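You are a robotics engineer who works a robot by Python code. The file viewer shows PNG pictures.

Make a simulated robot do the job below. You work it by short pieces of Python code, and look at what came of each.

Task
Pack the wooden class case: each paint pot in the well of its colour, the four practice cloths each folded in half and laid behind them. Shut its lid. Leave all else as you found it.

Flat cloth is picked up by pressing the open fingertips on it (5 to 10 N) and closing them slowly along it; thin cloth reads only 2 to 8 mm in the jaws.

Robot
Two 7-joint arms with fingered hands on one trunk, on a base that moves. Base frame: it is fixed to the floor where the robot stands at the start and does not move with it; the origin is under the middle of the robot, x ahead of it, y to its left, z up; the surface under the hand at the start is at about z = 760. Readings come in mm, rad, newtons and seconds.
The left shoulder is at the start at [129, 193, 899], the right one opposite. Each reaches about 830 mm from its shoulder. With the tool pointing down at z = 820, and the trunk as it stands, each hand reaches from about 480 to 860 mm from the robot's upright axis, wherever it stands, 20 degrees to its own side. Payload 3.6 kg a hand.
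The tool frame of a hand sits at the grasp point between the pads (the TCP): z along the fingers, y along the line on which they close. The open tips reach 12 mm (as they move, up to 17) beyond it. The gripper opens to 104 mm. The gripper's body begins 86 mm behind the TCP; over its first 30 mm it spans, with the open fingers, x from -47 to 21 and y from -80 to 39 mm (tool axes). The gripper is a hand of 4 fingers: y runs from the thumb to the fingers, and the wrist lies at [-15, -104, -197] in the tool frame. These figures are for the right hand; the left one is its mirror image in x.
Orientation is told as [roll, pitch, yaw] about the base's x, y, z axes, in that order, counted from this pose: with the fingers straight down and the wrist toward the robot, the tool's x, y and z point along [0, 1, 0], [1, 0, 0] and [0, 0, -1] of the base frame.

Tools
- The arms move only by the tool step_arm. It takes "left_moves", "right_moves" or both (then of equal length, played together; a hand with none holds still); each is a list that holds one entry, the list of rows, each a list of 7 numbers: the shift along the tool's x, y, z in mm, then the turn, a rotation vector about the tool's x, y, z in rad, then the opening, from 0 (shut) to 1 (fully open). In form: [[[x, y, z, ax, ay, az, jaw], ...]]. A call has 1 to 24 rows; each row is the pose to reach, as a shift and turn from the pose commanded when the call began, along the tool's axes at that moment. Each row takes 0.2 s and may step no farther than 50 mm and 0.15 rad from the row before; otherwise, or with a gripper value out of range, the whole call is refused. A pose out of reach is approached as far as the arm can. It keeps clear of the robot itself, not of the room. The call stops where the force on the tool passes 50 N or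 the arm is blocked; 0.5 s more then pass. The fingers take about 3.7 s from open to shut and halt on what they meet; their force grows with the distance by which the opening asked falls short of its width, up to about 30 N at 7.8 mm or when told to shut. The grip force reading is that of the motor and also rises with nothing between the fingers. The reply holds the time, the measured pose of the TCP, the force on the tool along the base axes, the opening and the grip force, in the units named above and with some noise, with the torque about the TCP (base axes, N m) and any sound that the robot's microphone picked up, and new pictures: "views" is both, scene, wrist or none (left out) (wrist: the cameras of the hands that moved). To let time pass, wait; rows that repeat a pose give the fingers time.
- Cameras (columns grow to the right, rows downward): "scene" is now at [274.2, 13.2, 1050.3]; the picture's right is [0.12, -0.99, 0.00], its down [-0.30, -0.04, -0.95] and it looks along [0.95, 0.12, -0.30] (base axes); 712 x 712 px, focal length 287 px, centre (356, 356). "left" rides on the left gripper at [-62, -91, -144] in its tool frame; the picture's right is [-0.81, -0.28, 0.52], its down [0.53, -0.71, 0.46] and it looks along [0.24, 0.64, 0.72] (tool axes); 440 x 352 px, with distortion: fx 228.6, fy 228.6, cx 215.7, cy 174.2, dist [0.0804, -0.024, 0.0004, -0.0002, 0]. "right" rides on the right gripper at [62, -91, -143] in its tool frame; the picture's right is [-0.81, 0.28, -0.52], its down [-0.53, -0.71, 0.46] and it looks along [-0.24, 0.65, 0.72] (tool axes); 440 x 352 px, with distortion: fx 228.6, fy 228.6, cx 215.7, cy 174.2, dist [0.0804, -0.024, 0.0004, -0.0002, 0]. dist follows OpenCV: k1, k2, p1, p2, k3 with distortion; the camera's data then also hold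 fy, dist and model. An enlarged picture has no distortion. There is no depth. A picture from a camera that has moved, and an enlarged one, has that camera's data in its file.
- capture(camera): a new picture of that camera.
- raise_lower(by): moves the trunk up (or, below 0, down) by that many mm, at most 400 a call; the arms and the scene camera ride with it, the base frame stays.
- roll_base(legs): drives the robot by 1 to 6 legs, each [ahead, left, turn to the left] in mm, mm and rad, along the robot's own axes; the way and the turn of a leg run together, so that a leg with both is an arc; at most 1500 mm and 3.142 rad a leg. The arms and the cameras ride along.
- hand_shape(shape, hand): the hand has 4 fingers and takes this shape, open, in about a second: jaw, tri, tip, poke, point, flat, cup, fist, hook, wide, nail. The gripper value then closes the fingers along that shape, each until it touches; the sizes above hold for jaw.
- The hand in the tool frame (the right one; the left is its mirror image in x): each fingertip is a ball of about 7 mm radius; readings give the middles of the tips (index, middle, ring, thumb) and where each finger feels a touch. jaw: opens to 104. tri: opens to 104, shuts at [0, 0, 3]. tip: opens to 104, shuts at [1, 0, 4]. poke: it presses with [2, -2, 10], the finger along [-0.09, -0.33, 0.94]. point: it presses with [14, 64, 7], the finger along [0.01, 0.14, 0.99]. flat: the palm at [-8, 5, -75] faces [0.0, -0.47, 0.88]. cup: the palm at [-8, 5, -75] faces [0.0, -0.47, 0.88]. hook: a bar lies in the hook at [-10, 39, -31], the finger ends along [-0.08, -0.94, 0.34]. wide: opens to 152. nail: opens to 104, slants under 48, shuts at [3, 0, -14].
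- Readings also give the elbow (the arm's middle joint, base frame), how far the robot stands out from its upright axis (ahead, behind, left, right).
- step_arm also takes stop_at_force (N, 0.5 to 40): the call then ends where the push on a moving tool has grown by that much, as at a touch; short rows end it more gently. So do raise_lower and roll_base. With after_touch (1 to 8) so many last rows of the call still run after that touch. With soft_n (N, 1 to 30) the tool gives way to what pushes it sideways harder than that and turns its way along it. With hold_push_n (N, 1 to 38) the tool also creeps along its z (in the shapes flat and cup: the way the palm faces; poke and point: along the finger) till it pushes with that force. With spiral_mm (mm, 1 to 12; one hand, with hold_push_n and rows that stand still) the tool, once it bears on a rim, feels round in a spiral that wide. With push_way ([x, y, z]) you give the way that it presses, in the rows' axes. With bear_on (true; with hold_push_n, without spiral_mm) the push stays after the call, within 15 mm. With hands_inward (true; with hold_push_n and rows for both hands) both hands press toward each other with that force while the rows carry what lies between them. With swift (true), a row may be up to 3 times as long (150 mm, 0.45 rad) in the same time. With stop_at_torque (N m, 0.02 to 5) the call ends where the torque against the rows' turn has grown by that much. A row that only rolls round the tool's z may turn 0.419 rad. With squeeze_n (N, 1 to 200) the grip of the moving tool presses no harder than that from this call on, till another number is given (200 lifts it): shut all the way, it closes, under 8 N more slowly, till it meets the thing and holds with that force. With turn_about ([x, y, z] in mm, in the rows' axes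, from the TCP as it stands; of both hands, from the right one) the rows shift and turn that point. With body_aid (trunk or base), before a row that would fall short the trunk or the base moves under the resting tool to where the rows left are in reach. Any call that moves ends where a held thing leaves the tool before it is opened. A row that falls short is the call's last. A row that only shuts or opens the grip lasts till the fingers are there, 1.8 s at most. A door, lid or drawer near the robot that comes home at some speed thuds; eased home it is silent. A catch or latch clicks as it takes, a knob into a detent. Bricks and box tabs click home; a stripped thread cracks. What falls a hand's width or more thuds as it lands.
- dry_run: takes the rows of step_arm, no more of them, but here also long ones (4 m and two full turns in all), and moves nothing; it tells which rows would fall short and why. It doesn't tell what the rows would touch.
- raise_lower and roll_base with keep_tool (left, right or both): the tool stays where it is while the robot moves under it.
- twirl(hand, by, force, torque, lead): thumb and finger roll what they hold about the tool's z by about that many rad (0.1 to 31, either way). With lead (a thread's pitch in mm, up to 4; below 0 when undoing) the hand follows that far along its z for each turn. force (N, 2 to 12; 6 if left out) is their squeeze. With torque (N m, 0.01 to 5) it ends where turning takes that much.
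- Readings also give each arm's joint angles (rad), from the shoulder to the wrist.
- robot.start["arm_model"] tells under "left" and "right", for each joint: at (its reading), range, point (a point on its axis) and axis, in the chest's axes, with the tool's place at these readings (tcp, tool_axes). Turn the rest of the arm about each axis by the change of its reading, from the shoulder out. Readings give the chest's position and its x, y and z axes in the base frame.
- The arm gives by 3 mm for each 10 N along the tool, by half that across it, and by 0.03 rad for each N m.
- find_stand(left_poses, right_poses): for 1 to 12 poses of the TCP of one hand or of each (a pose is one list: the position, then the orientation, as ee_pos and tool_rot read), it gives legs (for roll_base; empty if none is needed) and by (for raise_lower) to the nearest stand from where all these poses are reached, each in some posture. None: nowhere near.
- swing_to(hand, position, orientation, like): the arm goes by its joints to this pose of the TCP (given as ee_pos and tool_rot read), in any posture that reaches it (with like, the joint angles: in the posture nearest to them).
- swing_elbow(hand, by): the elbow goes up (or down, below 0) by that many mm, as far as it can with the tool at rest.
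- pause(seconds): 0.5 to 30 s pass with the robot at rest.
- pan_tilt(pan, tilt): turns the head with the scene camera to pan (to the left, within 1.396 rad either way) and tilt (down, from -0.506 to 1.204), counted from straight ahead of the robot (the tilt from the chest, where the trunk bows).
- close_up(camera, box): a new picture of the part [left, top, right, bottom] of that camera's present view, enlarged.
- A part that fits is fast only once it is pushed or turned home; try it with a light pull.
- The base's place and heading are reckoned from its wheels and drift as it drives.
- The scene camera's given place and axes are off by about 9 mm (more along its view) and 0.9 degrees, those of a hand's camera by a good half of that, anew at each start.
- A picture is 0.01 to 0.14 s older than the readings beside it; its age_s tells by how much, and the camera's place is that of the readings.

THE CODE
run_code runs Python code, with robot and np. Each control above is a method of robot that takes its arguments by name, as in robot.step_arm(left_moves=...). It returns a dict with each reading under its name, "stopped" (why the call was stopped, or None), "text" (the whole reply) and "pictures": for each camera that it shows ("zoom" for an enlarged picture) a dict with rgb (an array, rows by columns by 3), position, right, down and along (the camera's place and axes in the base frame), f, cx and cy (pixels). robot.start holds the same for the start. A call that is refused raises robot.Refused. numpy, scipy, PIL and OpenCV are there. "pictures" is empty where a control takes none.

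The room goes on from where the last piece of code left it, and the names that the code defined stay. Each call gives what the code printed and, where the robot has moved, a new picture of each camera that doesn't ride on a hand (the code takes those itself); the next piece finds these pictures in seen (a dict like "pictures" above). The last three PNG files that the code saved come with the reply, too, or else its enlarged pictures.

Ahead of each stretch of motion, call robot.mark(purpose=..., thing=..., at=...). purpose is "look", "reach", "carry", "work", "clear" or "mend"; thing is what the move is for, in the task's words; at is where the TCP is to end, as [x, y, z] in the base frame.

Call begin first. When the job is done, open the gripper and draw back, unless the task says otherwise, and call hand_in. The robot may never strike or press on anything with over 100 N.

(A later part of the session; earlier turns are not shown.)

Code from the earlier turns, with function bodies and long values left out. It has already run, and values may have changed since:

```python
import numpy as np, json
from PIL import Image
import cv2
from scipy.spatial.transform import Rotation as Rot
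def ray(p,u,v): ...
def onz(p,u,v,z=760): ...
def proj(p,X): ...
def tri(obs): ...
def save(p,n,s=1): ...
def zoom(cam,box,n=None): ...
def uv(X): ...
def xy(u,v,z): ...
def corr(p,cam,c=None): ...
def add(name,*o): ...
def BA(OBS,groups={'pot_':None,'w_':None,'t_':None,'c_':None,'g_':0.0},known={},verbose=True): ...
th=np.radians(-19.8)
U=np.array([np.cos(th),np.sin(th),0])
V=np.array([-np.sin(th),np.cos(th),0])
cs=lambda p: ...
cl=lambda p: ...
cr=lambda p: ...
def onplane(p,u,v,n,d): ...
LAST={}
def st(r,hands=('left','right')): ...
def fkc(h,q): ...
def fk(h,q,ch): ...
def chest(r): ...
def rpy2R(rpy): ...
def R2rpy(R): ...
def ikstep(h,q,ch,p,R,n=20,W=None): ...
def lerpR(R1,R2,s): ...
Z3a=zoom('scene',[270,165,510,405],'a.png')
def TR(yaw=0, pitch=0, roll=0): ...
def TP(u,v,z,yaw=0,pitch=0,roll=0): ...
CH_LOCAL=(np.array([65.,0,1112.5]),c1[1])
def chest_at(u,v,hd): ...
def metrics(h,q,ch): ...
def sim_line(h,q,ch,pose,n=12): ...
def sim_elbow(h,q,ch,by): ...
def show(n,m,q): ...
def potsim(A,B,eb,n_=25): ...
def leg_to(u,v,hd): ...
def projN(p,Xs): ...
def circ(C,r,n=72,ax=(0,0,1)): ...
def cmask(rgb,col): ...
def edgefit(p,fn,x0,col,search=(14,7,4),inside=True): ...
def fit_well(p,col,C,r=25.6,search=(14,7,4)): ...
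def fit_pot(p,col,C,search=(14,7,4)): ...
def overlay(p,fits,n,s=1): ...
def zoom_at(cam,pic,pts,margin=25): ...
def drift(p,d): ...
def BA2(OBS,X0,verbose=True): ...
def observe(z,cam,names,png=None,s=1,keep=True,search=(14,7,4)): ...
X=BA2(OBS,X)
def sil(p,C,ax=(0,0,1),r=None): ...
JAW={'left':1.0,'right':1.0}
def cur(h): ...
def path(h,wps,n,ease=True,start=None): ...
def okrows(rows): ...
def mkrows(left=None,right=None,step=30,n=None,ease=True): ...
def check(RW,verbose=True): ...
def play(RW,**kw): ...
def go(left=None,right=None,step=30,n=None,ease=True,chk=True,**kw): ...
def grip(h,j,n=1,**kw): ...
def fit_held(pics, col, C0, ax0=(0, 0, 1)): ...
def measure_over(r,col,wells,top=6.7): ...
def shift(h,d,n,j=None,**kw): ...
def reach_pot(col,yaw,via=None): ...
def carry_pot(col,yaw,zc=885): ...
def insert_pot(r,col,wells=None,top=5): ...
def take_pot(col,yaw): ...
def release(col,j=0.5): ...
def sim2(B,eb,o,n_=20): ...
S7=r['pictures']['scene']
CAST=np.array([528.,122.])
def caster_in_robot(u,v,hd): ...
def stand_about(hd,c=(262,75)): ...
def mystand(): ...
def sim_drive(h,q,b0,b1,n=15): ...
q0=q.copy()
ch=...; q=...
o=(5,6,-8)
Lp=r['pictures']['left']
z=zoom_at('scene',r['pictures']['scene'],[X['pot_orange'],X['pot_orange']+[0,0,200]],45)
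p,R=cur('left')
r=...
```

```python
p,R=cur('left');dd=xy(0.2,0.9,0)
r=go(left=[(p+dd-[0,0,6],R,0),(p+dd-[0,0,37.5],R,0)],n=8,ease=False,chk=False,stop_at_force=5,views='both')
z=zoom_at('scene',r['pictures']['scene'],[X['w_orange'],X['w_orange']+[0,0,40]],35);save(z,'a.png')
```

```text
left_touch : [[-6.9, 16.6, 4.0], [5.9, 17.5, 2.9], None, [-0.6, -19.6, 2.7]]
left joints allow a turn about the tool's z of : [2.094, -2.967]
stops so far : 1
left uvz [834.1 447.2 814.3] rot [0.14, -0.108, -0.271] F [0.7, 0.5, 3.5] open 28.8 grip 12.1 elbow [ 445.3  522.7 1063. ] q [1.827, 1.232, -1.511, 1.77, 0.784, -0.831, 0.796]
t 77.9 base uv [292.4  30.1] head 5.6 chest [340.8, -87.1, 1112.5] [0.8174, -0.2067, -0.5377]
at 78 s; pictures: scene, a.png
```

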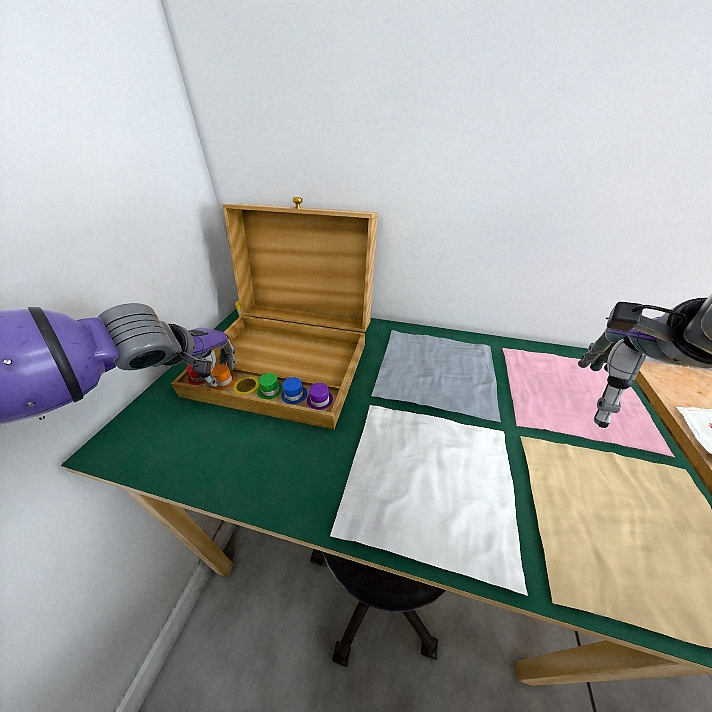

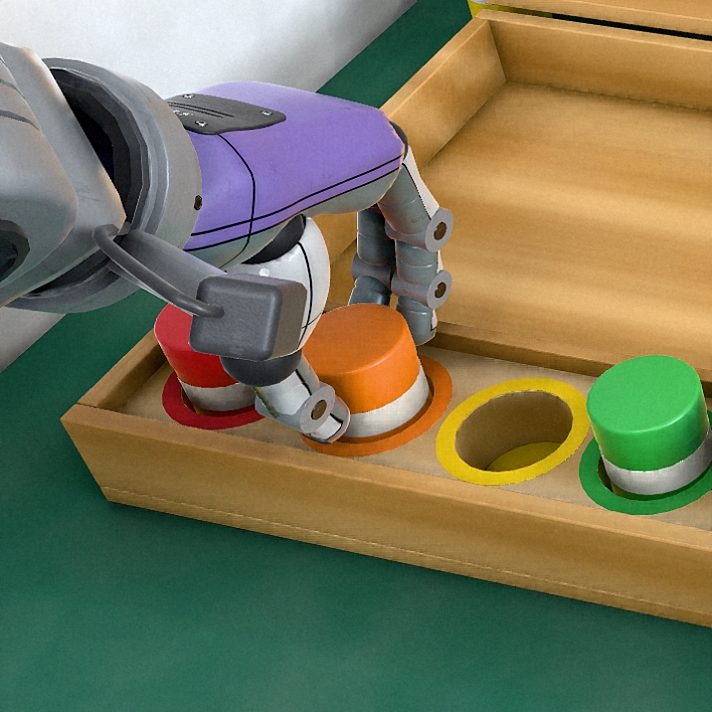

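```python
release('orange')
p,R=cur('left')
robot.mark(purpose='reach',thing='yellow paint pot',at=xy(960,545,865).tolist())
r=go(left=[(p+[0,0,28],R,.52),(*TP(865,470,868,8,8,-5),.52),(*TP(955,545,866,10,10,0),.52)],step=20,views='both')
q0=np.array(LAST['left_joint angles'])
for hd,eb,o in((-36,-75,(10,10,4)),(-38,-90,(10,10,4)),(-38,-110,(10,10,4))):
    B=stand_about(hd);print(np.round(B),eb)
    q=sim_elbow('left',q0,chest(LAST),eb);print(metrics('left',q,chest(LAST)))
    q,ch,m=sim_drive('left',q,mystand(),B,30);show('drive',m,q)
    for nm,ps in [('pre',TP(1030,562,850,*o)),('above',TP(1106,564,835,*o)),('pot',TP(1106,564,806,*o)),('back',TP(1030,567,825,*o)),('up',TP(955,550,880,10,10,0))]:
        q,m=sim_line('left',q,ch,ps,25);show(nm,m,q)
    q,ch,m=sim_drive('left',q,B,(275,25,0),30);show('drive',m,q)
    for nm,ps in [('well',TP(834,392,880,*o)),('in',TP(834,392,813,*o))]:
        q,m=sim_line('left',q,ch,ps,25);show(nm,m,q)
```

```text
left_touch : [None, None, None, [-3.6, -41.9, 10.4]]
left joints allow a turn about the tool's z of : [2.094, -2.967]
stops so far : 1
left uvz [836.  445.8 816.9] rot [0.138, -0.106, -0.272] F [4.7, -2.0, 1.6] open 57.0 grip 0.1 elbow [ 446.5  522.1 1064. ] q [1.831, 1.23, -1.506, 1.77, 0.792, -0.84, 0.789]
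t 80.0 base uv [292.4  30.1] head 5.6 chest [341.5, -87.4, 1112.4] [0.817, -0.2067, -0.5384]
left[10]     wall    44 tab   156 lim 0.72@4 err 0.0 elbow [ 535.  476. 1064.] [1.94, 0.92, -1.4, 0.91, 1.39, -0.69, 0.1]
dry: ['every row is in reach']
left joints allow a turn about the tool's z of : [0.0, -1.396]
stops so far : 1
left uvz [953.3 545.2 866.1] rot [0.002, -0.169, -0.175] F [0.2, -0.3, 0.4] open 53.0 grip 0.1 elbow [ 534.3  476.1 1063. ] q [1.929, 0.916, -1.379, 0.913, 1.384, -0.7, 0.096]
t 82.9 base uv [292.4  30.1] head 5.6 chest [341.1, -87.2, 1112.7] [0.8173, -0.2067, -0.5379]
[272. 215. -36.] -75
(np.float64(51.5447141665079), np.float64(118.16208537885589), np.float64(0.8780349835921257), 4, array([548.4, 441. , 990.7]))
drive        wall    -8 tab    76 lim 0.78@4 err 0.0 elbow [552. 576. 948.] [0.06, 0.93, 0.97, 1.73, 0.73, -1.2, 0.4]
pre          wall    -8 tab    76 lim 0.80@4 err 0.1 elbow [605. 565. 976.] [0.25, 1.1, 0.73, 1.34, 0.86, -0.99, 0.33]
above        wall     3 tab    97 lim 0.75@4 err 0.0 elbow [ 682.  511. 1005.] [0.99, 1.17, 0.07, 0.78, 0.95, -0.82, 0.09]
pot          wall    21 tab   108 lim 0.68@4 err 0.0 elbow [684. 503. 994.] [1.01, 1.13, 0.05, 0.72, 0.95, -0.76, 0.05]
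back         wall    -1 tab    98 lim 0.72@4 err 0.0 elbow [602. 569. 978.] [0.2, 1.11, 0.68, 1.3, 0.9, -0.89, 0.35]
up           wall   -17 tab    89 lim 0.76@4 err 0.1 elbow [548. 585. 960.] [-0.02, 0.95, 1.02, 1.76, 0.77, -1.2, 0.43]
drive        wall   -16 tab    93 lim 0.38@2 err 0.1 elbow [ 550.  462. 1135.] [-0.72, 2.18, 0.78, 0.91, 2.1, -0.42, -0.05]
well         wall    53 tab   195 lim 0.31@2 err 0.1 elbow [ 458.  503. 1182.] [-0.12, 1.96, 0.32, 1.96, 0.8, -0.59, 1.4]
in           wall    64 tab   128 lim 0.56@4 err 0.0 elbow [ 479.  502. 1149.] [-0.43, 1.95, 0.47, 1.9, 0.51, -0.56, 1.63]
[275. 224. -38.] -90
(np.float64(51.55496685318917), np.float64(100.8348367132034), np.float64(0.8780382270131857), 4, array([559.9, 420.7, 975.9]))
drive        wall    34 tab    18 lim 0.62@6 err 0.0 elbow [575. 529. 894.] [0.34, 0.76, 1.02, 1.76, 0.57, -1.39, 0.17]
pre          wall    23 tab    18 lim 0.63@6 err 0.1 elbow [623. 522. 922.] [0.51, 0.89, 0.87, 1.38, 0.63, -1.19, 0.11]
above        wall    21 tab    43 lim 0.82@6 err 0.1 elbow [689. 494. 972.] [0.94, 1.03, 0.49, 0.86, 0.66, -0.97, -0.01]
pot          wall    21 tab    84 lim 0.77@4 err 0.0 elbow [688. 489. 964.] [0.94, 1.0, 0.48, 0.8, 0.67, -0.9, -0.05]
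back         wall    18 tab    37 lim 0.80@4 err 0.1 elbow [617. 524. 917.] [0.48, 0.87, 0.86, 1.34, 0.65, -1.12, 0.1]
up           wall    19 tab    25 lim 0.60@6 err 0.0 elbow [573. 538. 901.] [0.3, 0.78, 1.05, 1.79, 0.6, -1.41, 0.2]
drive        wall    30 tab    29 lim 0.61@6 err 0.0 elbow [560. 427. 988.] [1.5, 0.75, -0.15, 0.91, 0.73, -1.09, -0.2]
well         wall    53 tab    93 lim 0.56@4 err 0.1 elbow [451. 443. 906.] [0.88, 0.8, 0.05, 1.96, 0.65, -1.4, 0.43]
in           wall   125 tab    64 lim 0.56@4 err 0.0 elbow [427. 430. 882.] [0.75, 0.74, 0.04, 1.9, 0.57, -1.23, 0.4]
[275. 224. -38.] -110
(np.float64(51.56087909479322), np.float64(86.76586800539565), np.float64(0.8157342896920597), 2, array([583.6, 383. , 965.9]))
drive        wall    49 tab   -20 lim 0.45@6 err 0.0 elbow [622. 439. 860.] [0.76, 0.57, 1.11, 1.76, 0.3, -1.56, -0.2]
pre          wall    23 tab   -19 lim 0.46@6 err 0.0 elbow [661. 445. 895.] [0.89, 0.7, 1.03, 1.38, 0.32, -1.36, -0.22]
above        wall    21 tab    16 lim 0.66@6 err 0.1 elbow [708. 447. 957.] [1.16, 0.85, 0.82, 0.86, 0.29, -1.08, -0.26]
pot          wall    21 tab    70 lim 0.77@4 err 0.0 elbow [705. 445. 950.] [1.14, 0.84, 0.83, 0.8, 0.3, -1.0, -0.29]
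back         wall    18 tab     8 lim 0.72@6 err 0.1 elbow [653. 446. 888.] [0.86, 0.68, 1.04, 1.34, 0.34, -1.29, -0.24]
up           wall    19 tab   -16 lim 0.41@6 err 0.0 elbow [623. 447. 864.] [0.74, 0.59, 1.11, 1.79, 0.32, -1.59, -0.17]
drive        wall    47 tab   -14 lim 0.42@6 err 0.0 elbow [587. 387. 973.] [1.52, 0.55, 0.28, 0.91, 0.38, -1.2, -0.4]
well         wall    53 tab    28 lim 0.35@6 err 0.1 elbow [505. 325. 847.] [1.0, 0.32, 0.37, 1.96, 0.34, -1.66, -0.04]
in           wall   193 tab    30 lim 0.36@6 err 0.0 elbow [471. 308. 825.] [0.87, 0.26, 0.39, 1.9, 0.33, -1.46, -0.09]
at 83 s; pictures: scene
```

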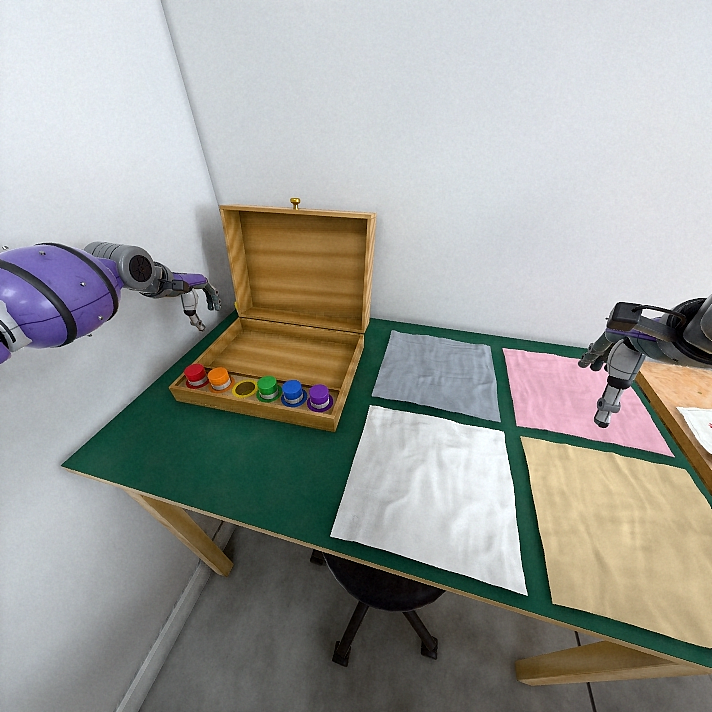

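```python
S8=r['pictures']['scene'];L8=r['pictures']['left']
Z8a=zoom('scene',[160,290,380,450],'a.png')
Z8l=zoom_at('left',L8,[X['pot_yellow'],X['pot_yellow']+[0,0,90]],50);oy=observe(Z8l,'left',['pot_yellow'],'b.png',2,keep=False)
Z8b=zoom('scene',[205,185,385,365],'c.png')
```

```text
left pot_yellow [1107.4  566.2  813.8] d [1.8 2.4] res 0.65 n 59
at 83 s; pictures: a.png, b.png, c.png
```

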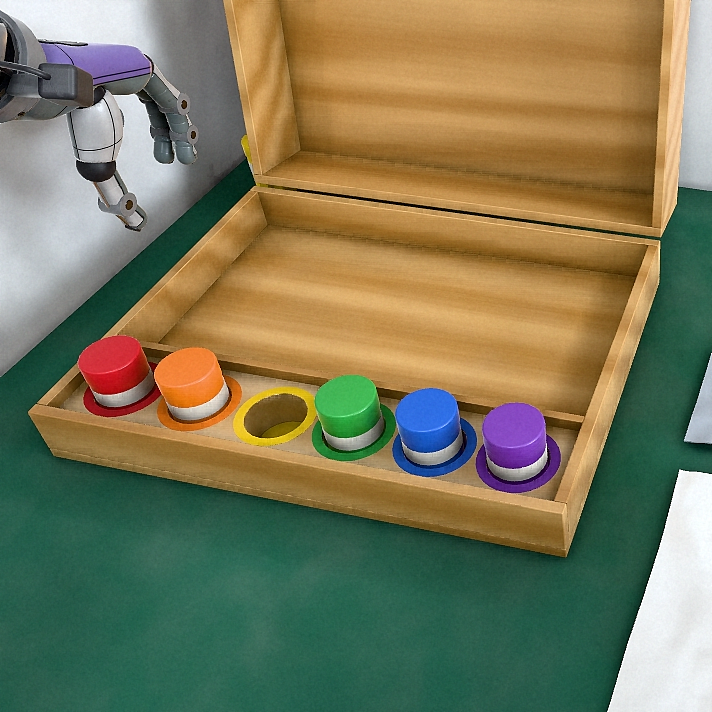

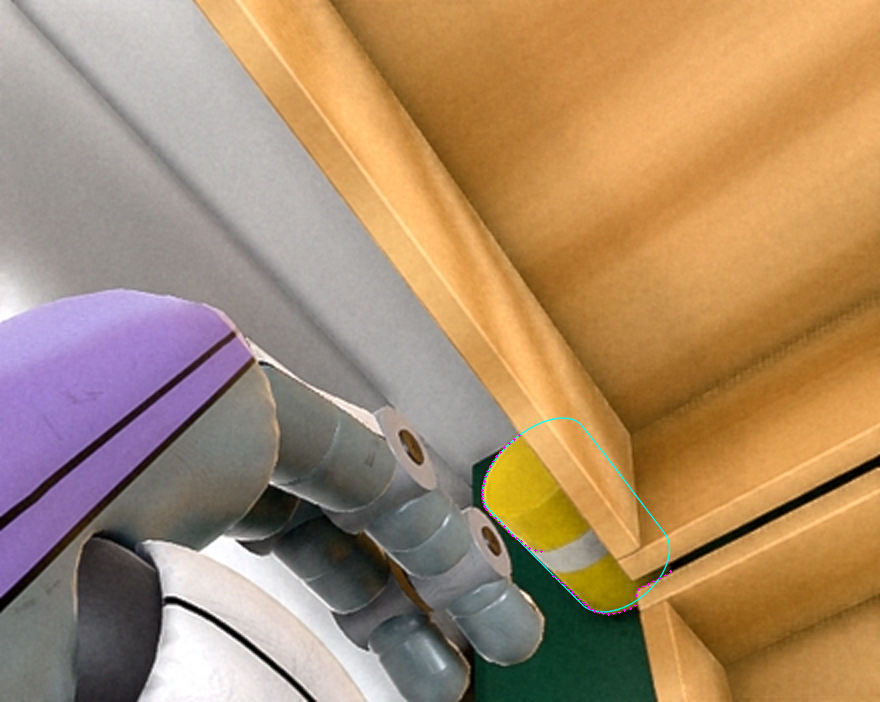

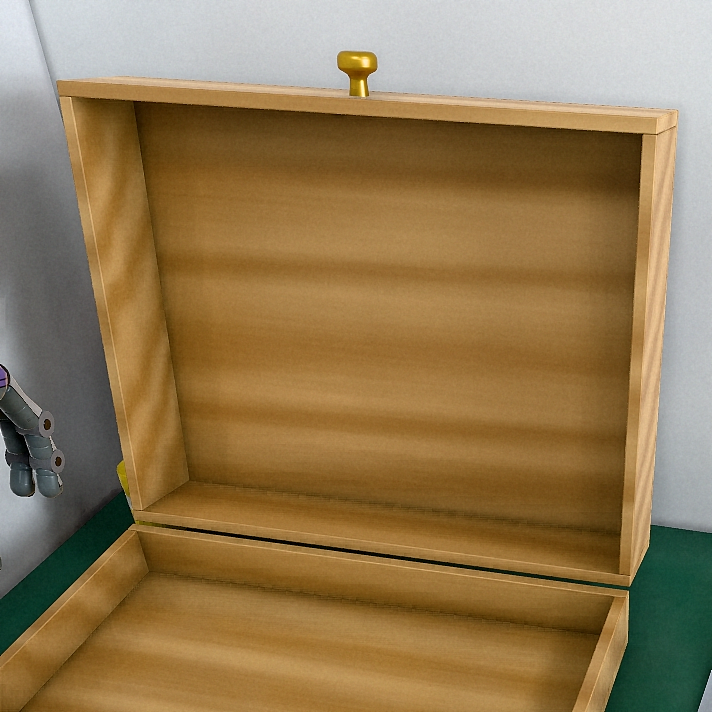

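```python
q=cs(Z8a)
for n,(u,v) in dict(FL=(28,412),FR=(566,514),BR=(661,242),BL=(253,186)).items(): print(n,uv(onz(q,u,v,799)))
print('BL hand',uv(onz(cl(Z8l),637/2,604/2,799)))
print('lid BL',uv(tri([(cs(Z8b),134,521),(cl(Z8l),636/2,581/2)])[0]))
fw=fit_well(q,'yellow',xy(826,392,792.7),search=(25,12,5,3));print('well',uv(fw[0]),fw[3])
# earlier picture from this same stand for comparison
for n,(u,v) in dict(FL=(171.5,384),FR=(335,416)).items(): print('before',n,uv(onz(cs(S7),u,v,799)))
qb=cs(Z8b)
for vv in (544,547,550): print(vv,uv(onplane(qb,57,81,V,vv)),uv(onplane(qb,134,521,V,vv)),uv(onplane(cl(Z8l),195/2,0,V,vv)))
```

```text
FL [782.5 536.4 799. ]
FR [794.  185.1 799. ]
BR [1061.6  194.6  799. ]
BL [1051.3  546.5  799. ]
BL hand [1048.5  545.5  799. ]
lid BL [1051.7  543.2  802.5]
well [825.  389.7 792.7] 0.47584683097382335
before FL [792. 538. 799.]
before FR [800.3 187.  799. ]
544 [1097.9  544.  1066.9] [1051.9  544.   801.5] [1078.5  544.   965. ]
547 [1101.7  547.  1065.9] [1055.4  547.   798.8] [1086.7  547.   964. ]
550 [1105.5  550.  1064.9] [1058.9  550.   796.2] [1094.9  550.   963.1]
at 83 s; pictures: none, as the robot has not moved
```

```python
print('corner line');
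for uu in (1205,1215,1225):
    print(uv(onplane(cl(Z8l),100/2,95/2,U,uu)),uv(onplane(cl(Z8l),300/2,308/2,U,uu)),uv(onplane(cs(Z8b),46,55,U,uu)),uv(onplane(cs(Z3a),271,100,U,uu)))
print('table corner',uv(onz(cl(Z8l),472/2,466/2,760)))
Zh=zoom('scene',[110,235,240,365],'a.png')
save(L8,'b.png',2)
p,R=cur('left')
im=Zh['rgb'].copy()
def toolpts(P): return np.array(P,float)@R.T+p
for P,c in(([[0,0,0]],(255,0,0)),(LAST['left_fingertips'],(255,255,0)),([[15,-104,-197],[15,-71,-153],[-62,-91,-144]],(0,255,0))):
    for a in projN(cs(Zh),toolpts(P)): cv2.circle(im,tuple(np.round(a).astype(int)),3,c,-1)
Image.fromarray(im).save('a.png')
```

```text
corner line
[1205.   634.7  947.3] [1205.   634.9  855.1] [1205.   631.1 1054.6] [1205.   628.6  991.4]
[1215.   639.6  946.1] [1215.   639.8  851.3] [1215.   639.  1052.3] [1215.   633.9  989.1]
[1225.   644.5  944.8] [1225.   644.7  847.4] [1225.   646.9 1049.9] [1225.   639.3  986.8]
table corner [1203.7  626.5  760. ]
at 83 s; pictures: b.png, a.png
```

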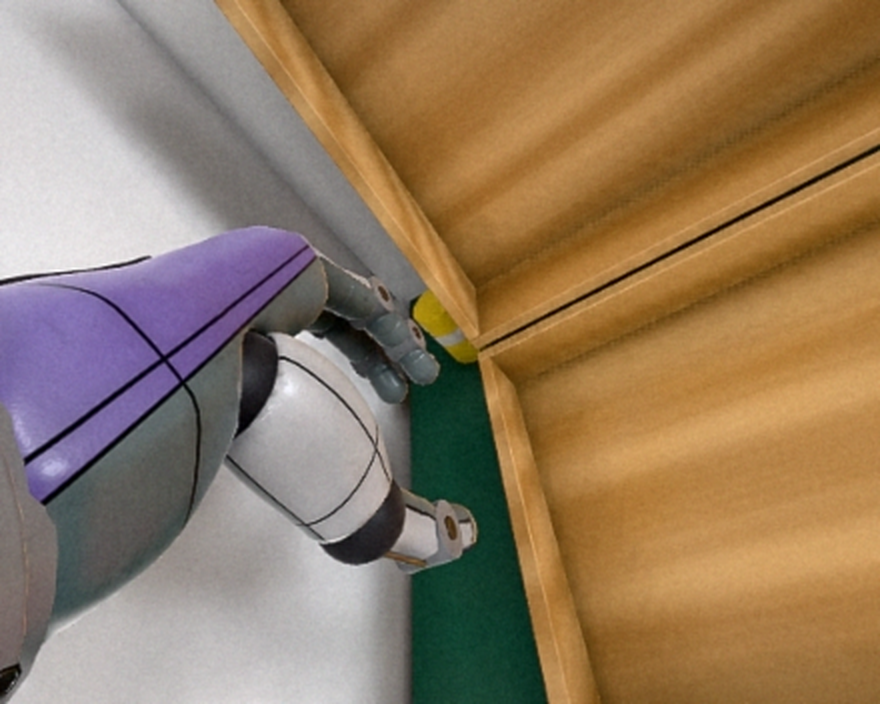

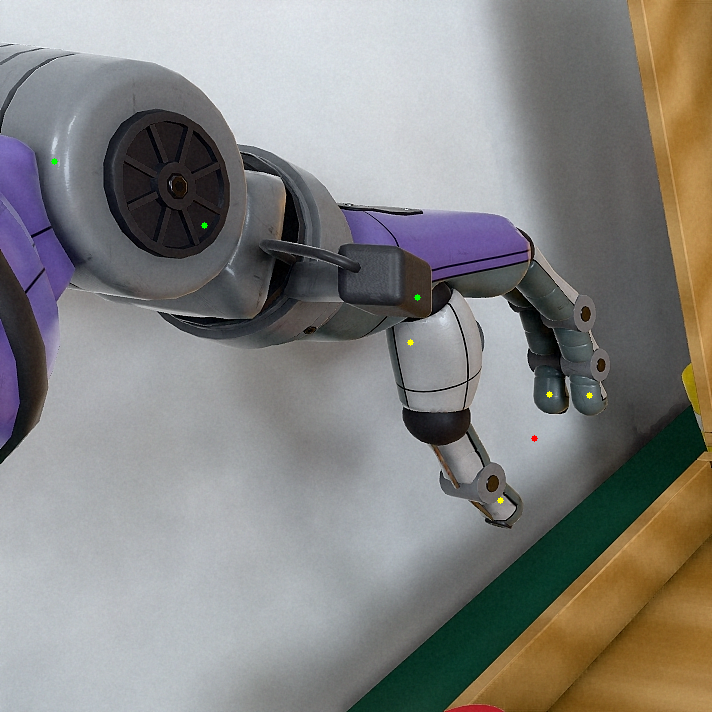

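```python
p,R=cur('left')
for n,a,b in [('knuckle',(526,250),(312,248)),('pip',(585,314),(384,295)),('dip',(600,364),(419,336)),('thumbdisc',(492,484),(450,528)),('thumb cross',(468,381),(377,444))]:
    P,e=tri([(cs(Zh),*a),(cl(L8),b[0]/2,b[1]/2)]);print(n,(P-p)@R,e)
pp,RR,P,A=fk('left',LAST['left_joint angles'],chest(LAST))
for L_ in (-50,-45,-40,-35,35,40,45,50): print(L_,proj(cs(Zh),P[5]+L_*A[5]))
print('axis6',uv(A[5]).round(2).tolist(),'axis7 tool',(A[6]@R).round(2).tolist())
im=Zh['rgb'].copy()
sg=1 if np.linalg.norm(proj(cs(Zh),P[5]+40*A[5])-[177,185])<np.linalg.norm(proj(cs(Zh),P[5]-40*A[5])-[177,185]) else -1
for C_,r_,ax_ in [(P[5]+sg*32*A[5],36,A[5]),(P[5]-sg*32*A[5],36,A[5]),(P[6]+A[6]*np.sign((A[6]@R)[2])*20,40,A[6])]:
    cv2.polylines(im,[np.round(projN(cs(Zh),circ(C_,r_,60,ax_))).astype(np.int32)],True,(0,255,0),1)
Image.fromarray(im).save('a.png')
```

```text
knuckle [-21.6  21.3 -80.4] [0.4, 0.4]
pip [-18.8  41.8 -34.5] [0.3, 0.3]
dip [-17.9  37.2 -10.5] [0.4, 0.4]
thumbdisc [ -6.8 -41.9 -13.5] [0.4, 0.4]
thumb cross [-17.2 -36.5 -62.8] [0.8, 0.8]
-50 [-107.2  138.5]
-45 [-91.3 140.7]
-40 [-75.4 142.9]
-35 [-59.4 145.2]
35 [166.4 177. ]
40 [182.7 179.3]
45 [199.1 181.6]
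50 [215.5 183.9]
axis6 [0.1, -0.99, -0.07] axis7 tool [0.0, -0.6, -0.8]
at 83 s; pictures: a.png
```

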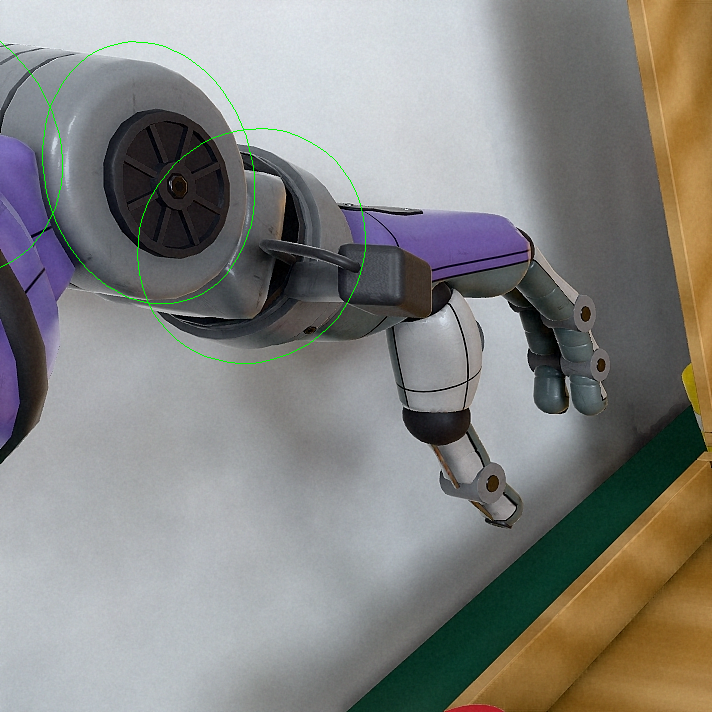

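```python
WALL=635
robot.mark(purpose='reach',thing='yellow paint pot',at=cur('left')[0].tolist())
r=st(robot.swing_elbow(hand='left',by=-92),('left',))
o=(8,10,5);B=stand_about(-38,(264,76));print(B)
q,ch,m=sim_drive('left',np.array(LAST['left_joint angles']),mystand(),B,30);show('drive',m,q)
for nm,ps in [('pre',TP(1030,570,840,*o)),('above',TP(1107,571,835,*o)),('pot',TP(1107,569,806,*o)),('back',TP(1030,571,825,*o)),('up',TP(965,555,870,10,10,0))]:
    q,m=sim_line('left',q,ch,ps,25);show(nm,m,q)
lg=leg_to(*B);print(lg)
# caster in robot frame along the arc
b=np.array(mystand());pos=b[:2].copy();a=np.radians(b[2])
for i in range(100):
    pos+=np.array([[np.cos(a),-np.sin(a)],[np.sin(a),np.cos(a)]])@np.array(lg[:2])/100;a+=lg[2]/100
    if i%20==19:print(pos,caster_in_robot(*pos,np.degrees(a)))
```

```text
stops so far : 1
left uvz [953.1 545.7 865.2] rot [0.002, -0.171, -0.173] F [0.1, -0.3, 0.3] open 53.0 grip 0.1 elbow [554.4 429.2 980. ] q [1.532, 0.639, -0.22, 0.915, 0.7, -1.066, -0.18]
t 84.9 base uv [292.4  30.1] head 5.6 chest [341.2, -87.1, 1112.1] [0.817, -0.2067, -0.5383]
(np.float64(273.1748889230754), np.float64(224.64581221186293), -38)
drive        wall    21 tab    36 lim 0.68@6 err 0.0 elbow [565. 549. 910.] [0.23, 0.81, 1.01, 1.76, 0.63, -1.32, 0.26]
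pre          wall     8 tab    36 lim 0.69@6 err 0.1 elbow [614. 540. 936.] [0.41, 0.95, 0.86, 1.32, 0.77, -1.09, 0.1]
above        wall     8 tab    58 lim 0.73@4 err 0.1 elbow [689. 503. 989.] [0.95, 1.1, 0.38, 0.76, 0.83, -0.9, -0.08]
pot          wall     8 tab   100 lim 0.67@4 err 0.0 elbow [690. 496. 980.] [0.96, 1.06, 0.37, 0.71, 0.84, -0.84, -0.11]
back         wall     7 tab    56 lim 0.71@4 err 0.1 elbow [610. 543. 936.] [0.38, 0.95, 0.83, 1.29, 0.79, -1.04, 0.11]
up           wall     7 tab    45 lim 0.71@6 err 0.1 elbow [567. 556. 920.] [0.2, 0.84, 1.02, 1.73, 0.66, -1.3, 0.27]
[-74.51396206218776, 185.8865237870587, -0.7608003076527226]
[276.6  66.9] [248.1  68.8]
[266.5 105.6] [252.6  69.7]
[262.4 145.4] [256.9  71.4]
[264.4 185.4] [260.9  73.7]
[272.4 224.6] [264.5  76.5]
at 85 s; pictures: scene
```

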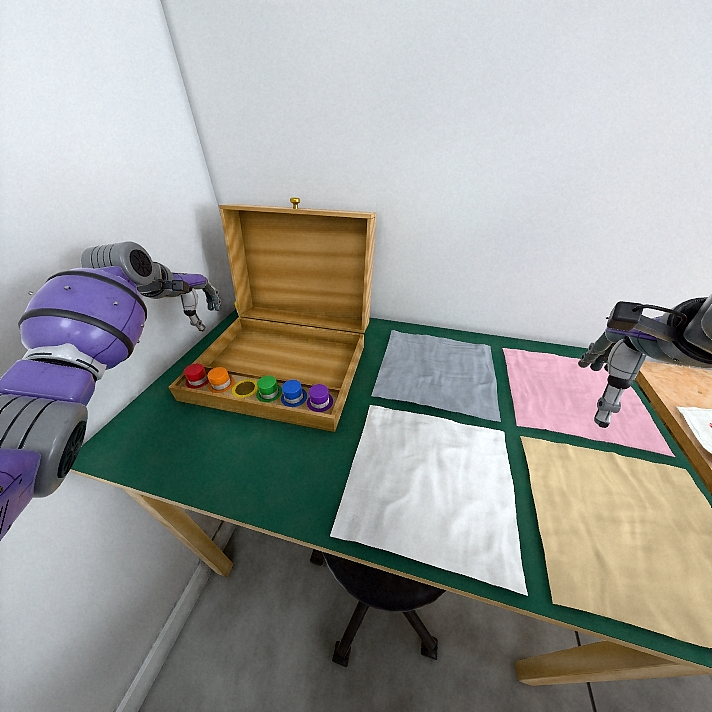

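```python
def leg_between(a,b):
    T=np.array(b[:2])-np.array(a[:2]);h=np.radians(a[2]);d=np.array([[np.cos(h),np.sin(h)],[-np.sin(h),np.cos(h)]])@T;w=np.radians(b[2]-a[2])
    if abs(w)>1e-3: d=np.linalg.solve(np.array([[np.sin(w),-(1-np.cos(w))],[1-np.cos(w),np.sin(w)]])/w,d)
    return [float(d[0]),float(d[1]),float(w)]
mid=stand_about(-8,(262,73))
legs=[leg_between(mystand(),mid),leg_between(mid,B)];print(legs)
r=st(robot.roll_base(legs=legs,keep_tool='left'))
print(caster_in_robot(*mystand()))
robot.mark(purpose='look',thing='yellow paint pot',at=cur('left')[0].tolist())
r=robot.pan_tilt(pan=1.0,tilt=0.6);S9=r['pictures']['scene'];st(r,('left',))
L9=robot.capture(camera='left')['pictures']['left']
X['pot_yellow']=xy(1107.4,566.2,813.8)
Z9l=zoom_at('left',L9,[X['pot_yellow'],X['pot_yellow']+[0,0,90]],50);oy=observe(Z9l,'left',['pot_yellow'],'a.png',2,keep=False)
Z9s=zoom_at('scene',S9,[X['pot_yellow'],X['pot_yellow']+[0,0,200],cur('left')[0]],45);save(Z9s,'b.png')
```

```text
[[-35.24542255474162, 55.4550038378301, -0.23720153205442365], [-40.962206015386926, 134.77533213238206, -0.5235987755982988]]
stops so far : 1
left uvz [946.  550.9 865.6] rot [0.007, -0.175, -0.159] F [0.2, -0.2, 0.1] open 53.0 grip 0.0 elbow [553.6 540.5 905. ] q [0.267, 0.791, 1.004, 1.761, 0.6, -1.339, 0.237]
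right uvz [ 527.6 -321.4  930. ] rot [-0.003, -0.002, -1.262] F [0.0, 0.0, -0.2] open 103.6 grip 0.2 elbow [ 166.4 -293.9 1114. ] q [2.217, 1.159, -1.581, 2.07, 1.021, -1.372, 1.227]
t 91.8 base uv [267.2 219.6] head -37.2 chest [357.2, 62.5, 1113.2] [0.4599, -0.707, -0.5372]
[266.7  80. ]
stops so far : 1
left uvz [946.1 550.6 865.5] rot [0.007, -0.175, -0.161] F [0.2, -0.4, 0.2] open 53.0 grip 0.1 elbow [553.6 540.5 905. ] q [0.267, 0.791, 1.004, 1.761, 0.6, -1.339, 0.237]
t 93.4 base uv [267.2 219.5] head -37.2 chest [357.3, 62.3, 1113.2] [0.4599, -0.7069, -0.5374]
left pot_yellow [1101.1  578.1  813.8] d [-6.3 11.9] res 1.21 n 33
at 93 s; pictures: scene, a.png, b.png
```

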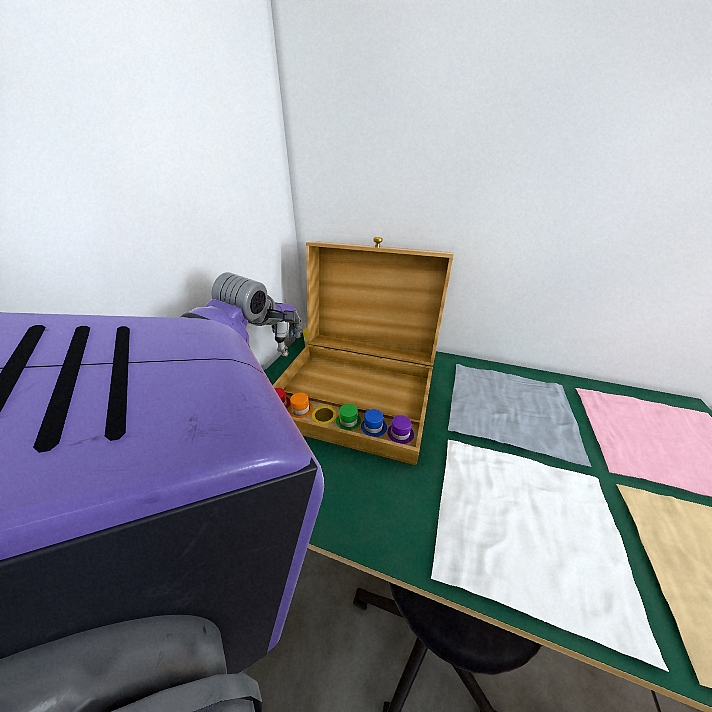

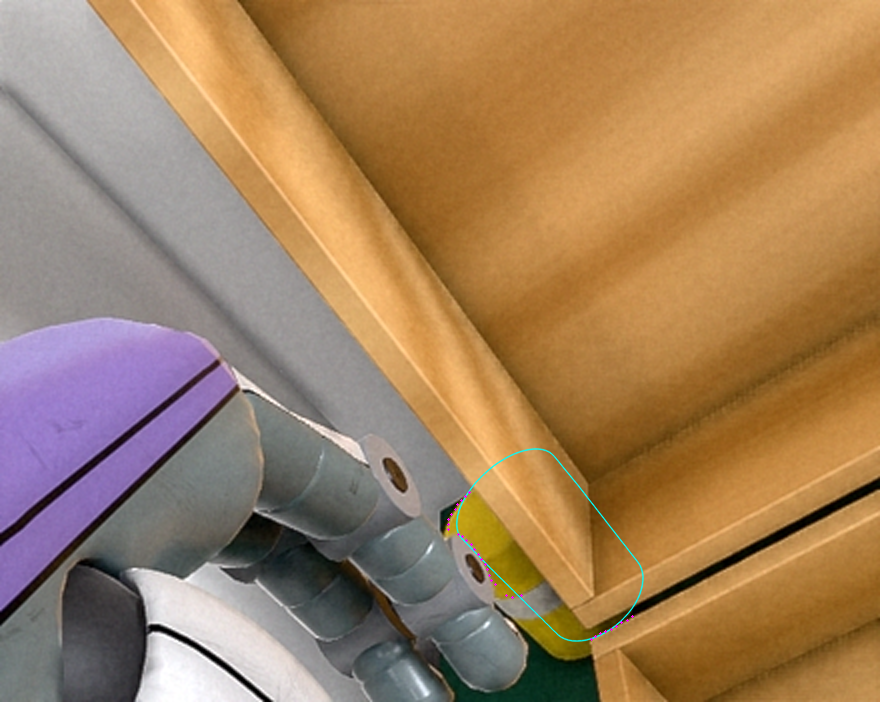

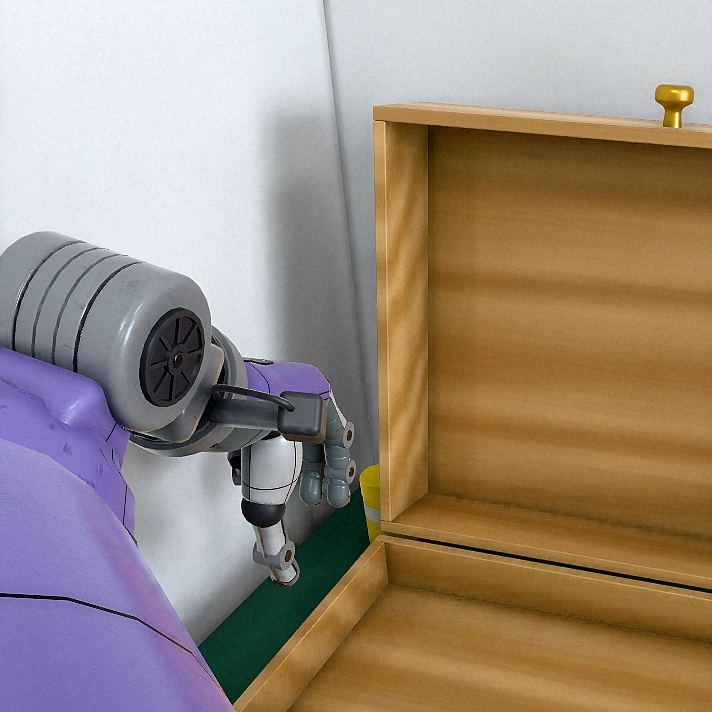

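```python
print('BL hand',uv(onz(cl(Z9l),593/2,641/2,799)),'scene',uv(onz(cs(Z9s),381,535,799)))
print('table corner',uv(onz(cl(Z9l),439/2,513/2,760)))
for uu in (1195,1205): print(uv(onplane(cl(Z9l),100/2,190/2,U,uu)),uv(onplane(cs(Z9s),335,100,U,uu)))
fy=fit_pot(cl(Z9l),'yellow',xy(1092,576,813.8),search=(8,5,3));print('pot',uv(fy[0]),fy[3]);overlay(Z9l,[fy],'a.png',2)
Z9w=zoom('scene',[280,330,460,510],'b.png')
fw=fit_well(cs(Z9w),'yellow',xy(815,396,792.7),search=(25,12,5,3));print('well',uv(fw[0]),fw[3]);overlay(Z9w,[fw],'b.png')
print('white corner',uv(onz(cs(S9),432,578,761)),'before',uv(onz(cs(S8),331,536,761)))
```

```text
BL hand [1042.   560.9  799. ] scene [1043.9  559.9  799. ]
table corner [1189.9  645.5  760. ]
[1195.   655.8  931.1] [1195.   652.1 1041.4]
[1205.   661.3  929.4] [1205.   658.3 1038.8]
pot [1096.4  583.   813.8] 0.7474516312930325
well [820.6 401.1 792.7] 0.4614709261366136
white corner [623.7 144.  761. ] before [622.5 136.9 761. ]
at 93 s; pictures: a.png, b.png
```

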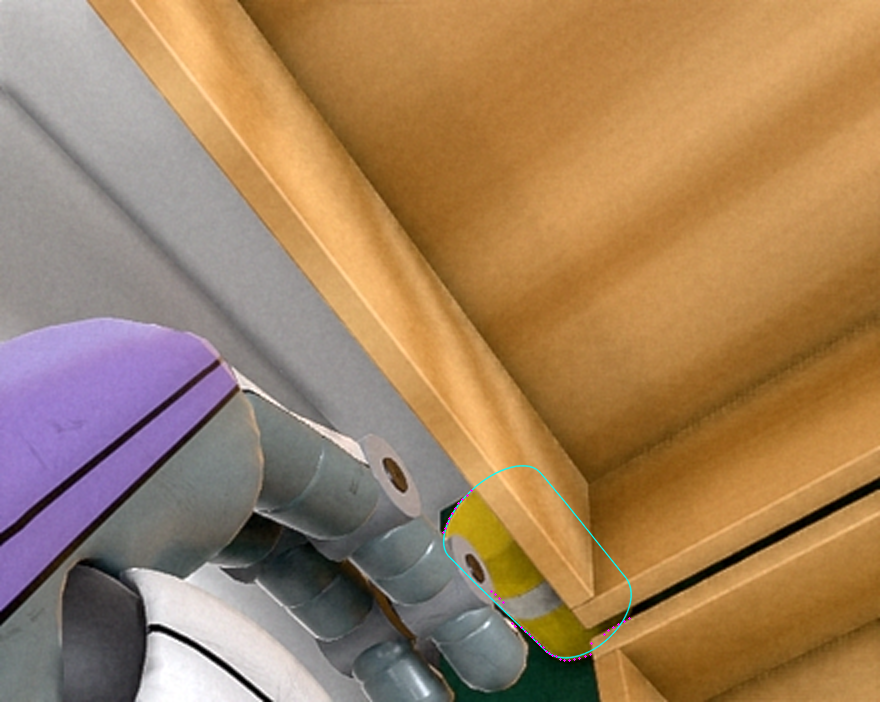

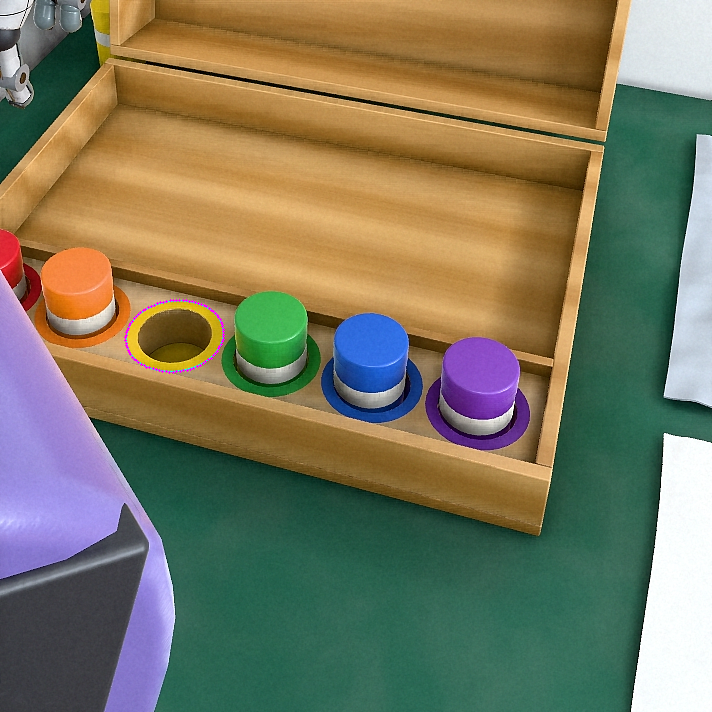

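```python
ORG=np.zeros(3)
def uv(P): P=np.array(P,float)-ORG; return np.array([P@U,P@V,P[2]])
def xy(u,v,z): return ORG+u*U+v*V+np.array([0,0,z])
def uvd(P): P=np.array(P,float); return np.array([P@U,P@V,P[2]])
def xyd(u,v,z): return u*U+v*V+np.array([0,0,z])
def onplane(p,u,v,n,d):
    o_,r_=ray(p,u,v); return o_+r_*(d-(o_-ORG)@n)/(r_@n)
def rereg(pairs):
    # pairs: (true table uv, measured uv in the present frame)
    global th,U,V,ORG
    A=np.array([a[:2] for a,b in pairs],float);Bm=np.array([xy(b[0],b[1],0)[:2] for a,b in pairs]);a0=A-A.mean(0);b0=Bm-Bm.mean(0)
    old=th;th=np.arctan2((a0[:,0]*b0[:,1]-a0[:,1]*b0[:,0]).sum(),(a0*b0).sum())
    U=np.array([np.cos(th),np.sin(th),0]);V=np.array([-np.sin(th),np.cos(th),0])
    ORG=np.r_[Bm.mean(0),0]-A.mean(0)[0]*U-A.mean(0)[1]*V
    print('turn',round(np.degrees(th-old),2),'res',np.array([uv([*b,0])[:2]-a for a,b in zip(A,Bm)]).round(1).tolist())
def shift(h,d,n,j=None,**kw):
    p,R=cur(h);j=JAW[h] if j is None else j
    return go(**{h:[(p+xyd(*d),R,j)]},n=n,ease=False,chk=False,**kw)
def chest_at(u,v,hd):
    Rz=Rot.from_euler('z',th+np.radians(hd)).as_matrix()
    return xy(u,v,0)+Rz@CH_LOCAL[0],Rz@CH_LOCAL[1]
def observe(z,cam,names,png=None,s=1,keep=False,search=(14,7,4)):
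    q=corr(z,cam);F=[];out={}
    for n in names:
        k,c=n.split('_');f=(fit_well if k=='w' else fit_pot)(q,c,X[n],search=search);F.append(f);out[n]=f[0]
        print(cam,n,uv(f[0]),'d',uvd(f[0]-X[n])[:2],'res %.2f n %d'%(f[3],len(f[2])))
    if png: overlay(z,F,png,s)
    return out
rereg([((1050,546),(1043,560.4)),((825,389.7),(820.6,401.1)),((622.5,136.9),(623.7,144)),((1203.7,626.5),(1189.9,645.5)),((1107.4,566.2),(1096.4,583))])
print(mystand(),uv(cur('left')[0]),uv(LAST['left_elbow']))
X['pot_yellow']=xy(1106.5,566.5,813.8)
o=(8,10,5)
robot.mark(purpose='reach',thing='yellow paint pot',at=xy(1107,569,806).tolist())
r=go(left=[(*TP(985,565,850,9,10,4),.5),(*TP(1025,571,836,*o),.5)],step=14,views='both')
Lp=r['pictures']['left']
Zl=zoom_at('left',Lp,[X['pot_yellow'],X['pot_yellow']+[0,0,90]],70);oy=observe(Zl,'left',['pot_yellow'],'a.png',2)
Zs=zoom_at('scene',r['pictures']['scene'],[X['pot_yellow'],X['pot_yellow']+[0,0,200],cur('left')[0]],45);save(Zs,'b.png')
```

```text
turn 1.33 res [[2.2, -1.4], [1.1, 0.8], [0.8, 1.2], [-2.7, -0.3], [-1.3, -0.3]]
(np.float64(268.6712583711802), np.float64(221.84442420633292), np.float64(-38.54409437703629)) [955.1 537.1 865.5] [562.5 536.1 905. ]
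left[7]      wall     8 tab    33 lim 0.69@6 err 0.0 elbow [611. 529. 934.] [0.44, 0.93, 0.88, 1.28, 0.75, -1.09, 0.05]
dry: ['every row is in reach']
left joints allow a turn about the tool's z of : [0.873, -1.92]
stops so far : 1
left uvz [1024.6  571.5  835.9] rot [-0.085, -0.169, -0.168] F [0.0, -0.4, 0.3] open 52.0 grip 0.0 elbow [611.2 529.1 934. ] q [0.442, 0.934, 0.876, 1.276, 0.75, -1.098, 0.052]
t 95.2 base uv [268.7 221.8] head -38.5 chest [357.3, 62.3, 1113.2] [0.4599, -0.7069, -0.5374]
left pot_yellow [1105.5  560.7  813.8] d [-1.  -5.8] res 2.21 n 53
at 95 s; pictures: scene, a.png, b.png
```

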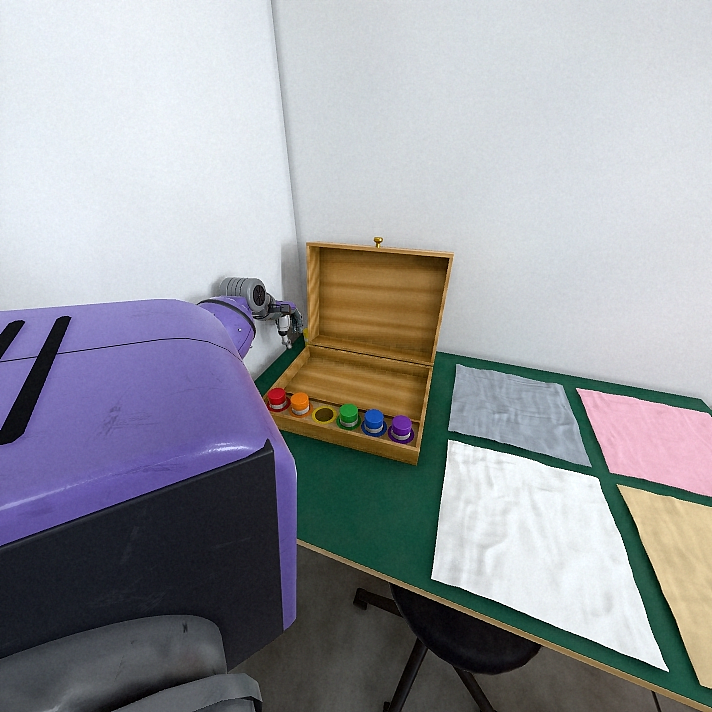

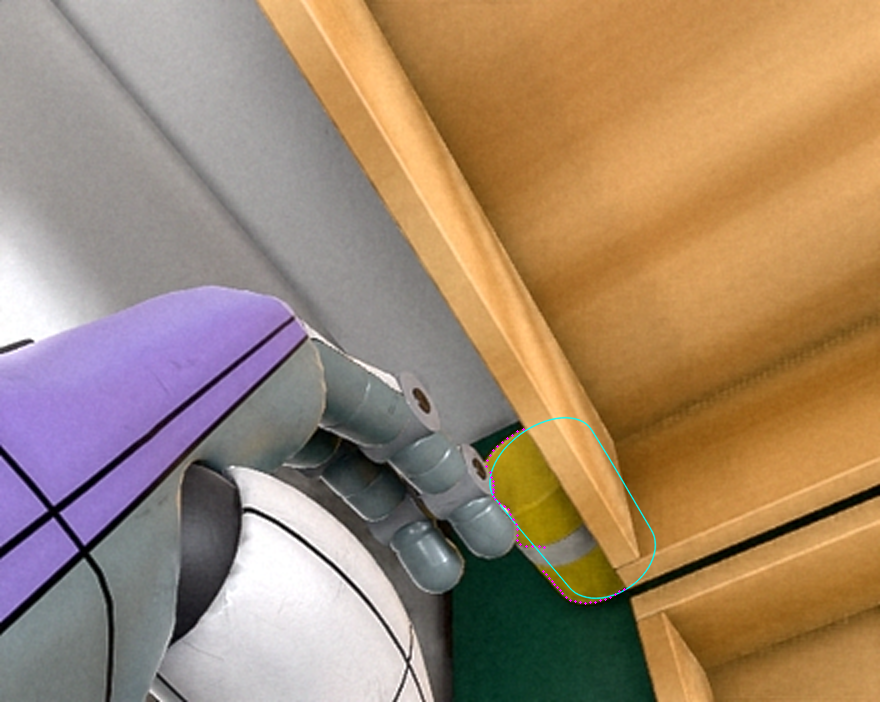

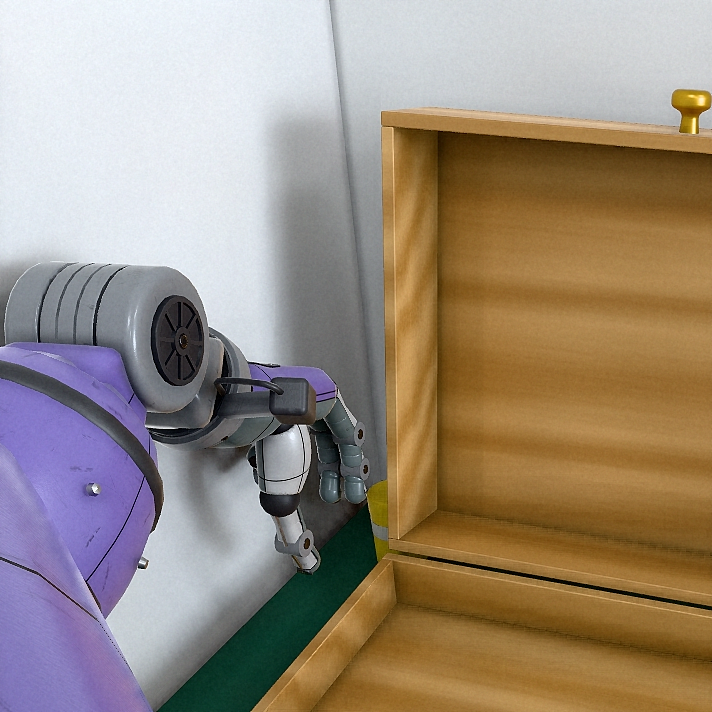

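```python
def plane2(p,a,b):
    o_,d1=ray(p,*a);_,d2=ray(p,*b);n=np.cross(d1,d2);n/=np.linalg.norm(n);return n,n@o_
def line_at(pl,z):
    A=np.array([pl[0][0],pl[1][0],[0,0,1.]]);return np.linalg.solve(A,[pl[0][1],pl[1][1],z])
pl=[plane2(cl(Zl),(259/2,0),(615/2,570/2)),plane2(cs(Zs),(381,126),(389,539))]
for z in(805,850,900,950):print(uv(line_at(pl,z)))
print('BL',uv(onz(cl(Zl),632/2,603/2,799)),uv(tri([(cl(Zl),632/2,603/2),(cs(Zs),388,553)])[0]))
for u0 in (1103,1107):
    fy=fit_pot(cl(Zl),'yellow',xy(u0,565,813.8),search=(4,3,2));print('pot',uv(fy[0]),fy[3])
overlay(Zl,[fy],'a.png',2)
pl=[plane2(cl(Zl),(52/2,0),(295/2,290/2)),plane2(cs(Zs),(329,0),(361,300))]
print('wall corner',uv(line_at(pl,900)))
```

```text
[1060.5  546.9  805. ]
[1067.9  547.   850. ]
[1076.1  547.1  900. ]
[1084.3  547.1  950. ]
BL [1050.8  545.4  799. ] [1051.3  544.5  799.6]
pot [1105.2  564.8  813.8] 0.4483544706409148
pot [1105.2  564.8  813.8] 0.4760267283663264
wall corner [1217.7  640.5  900. ]
at 95 s; pictures: a.png
```

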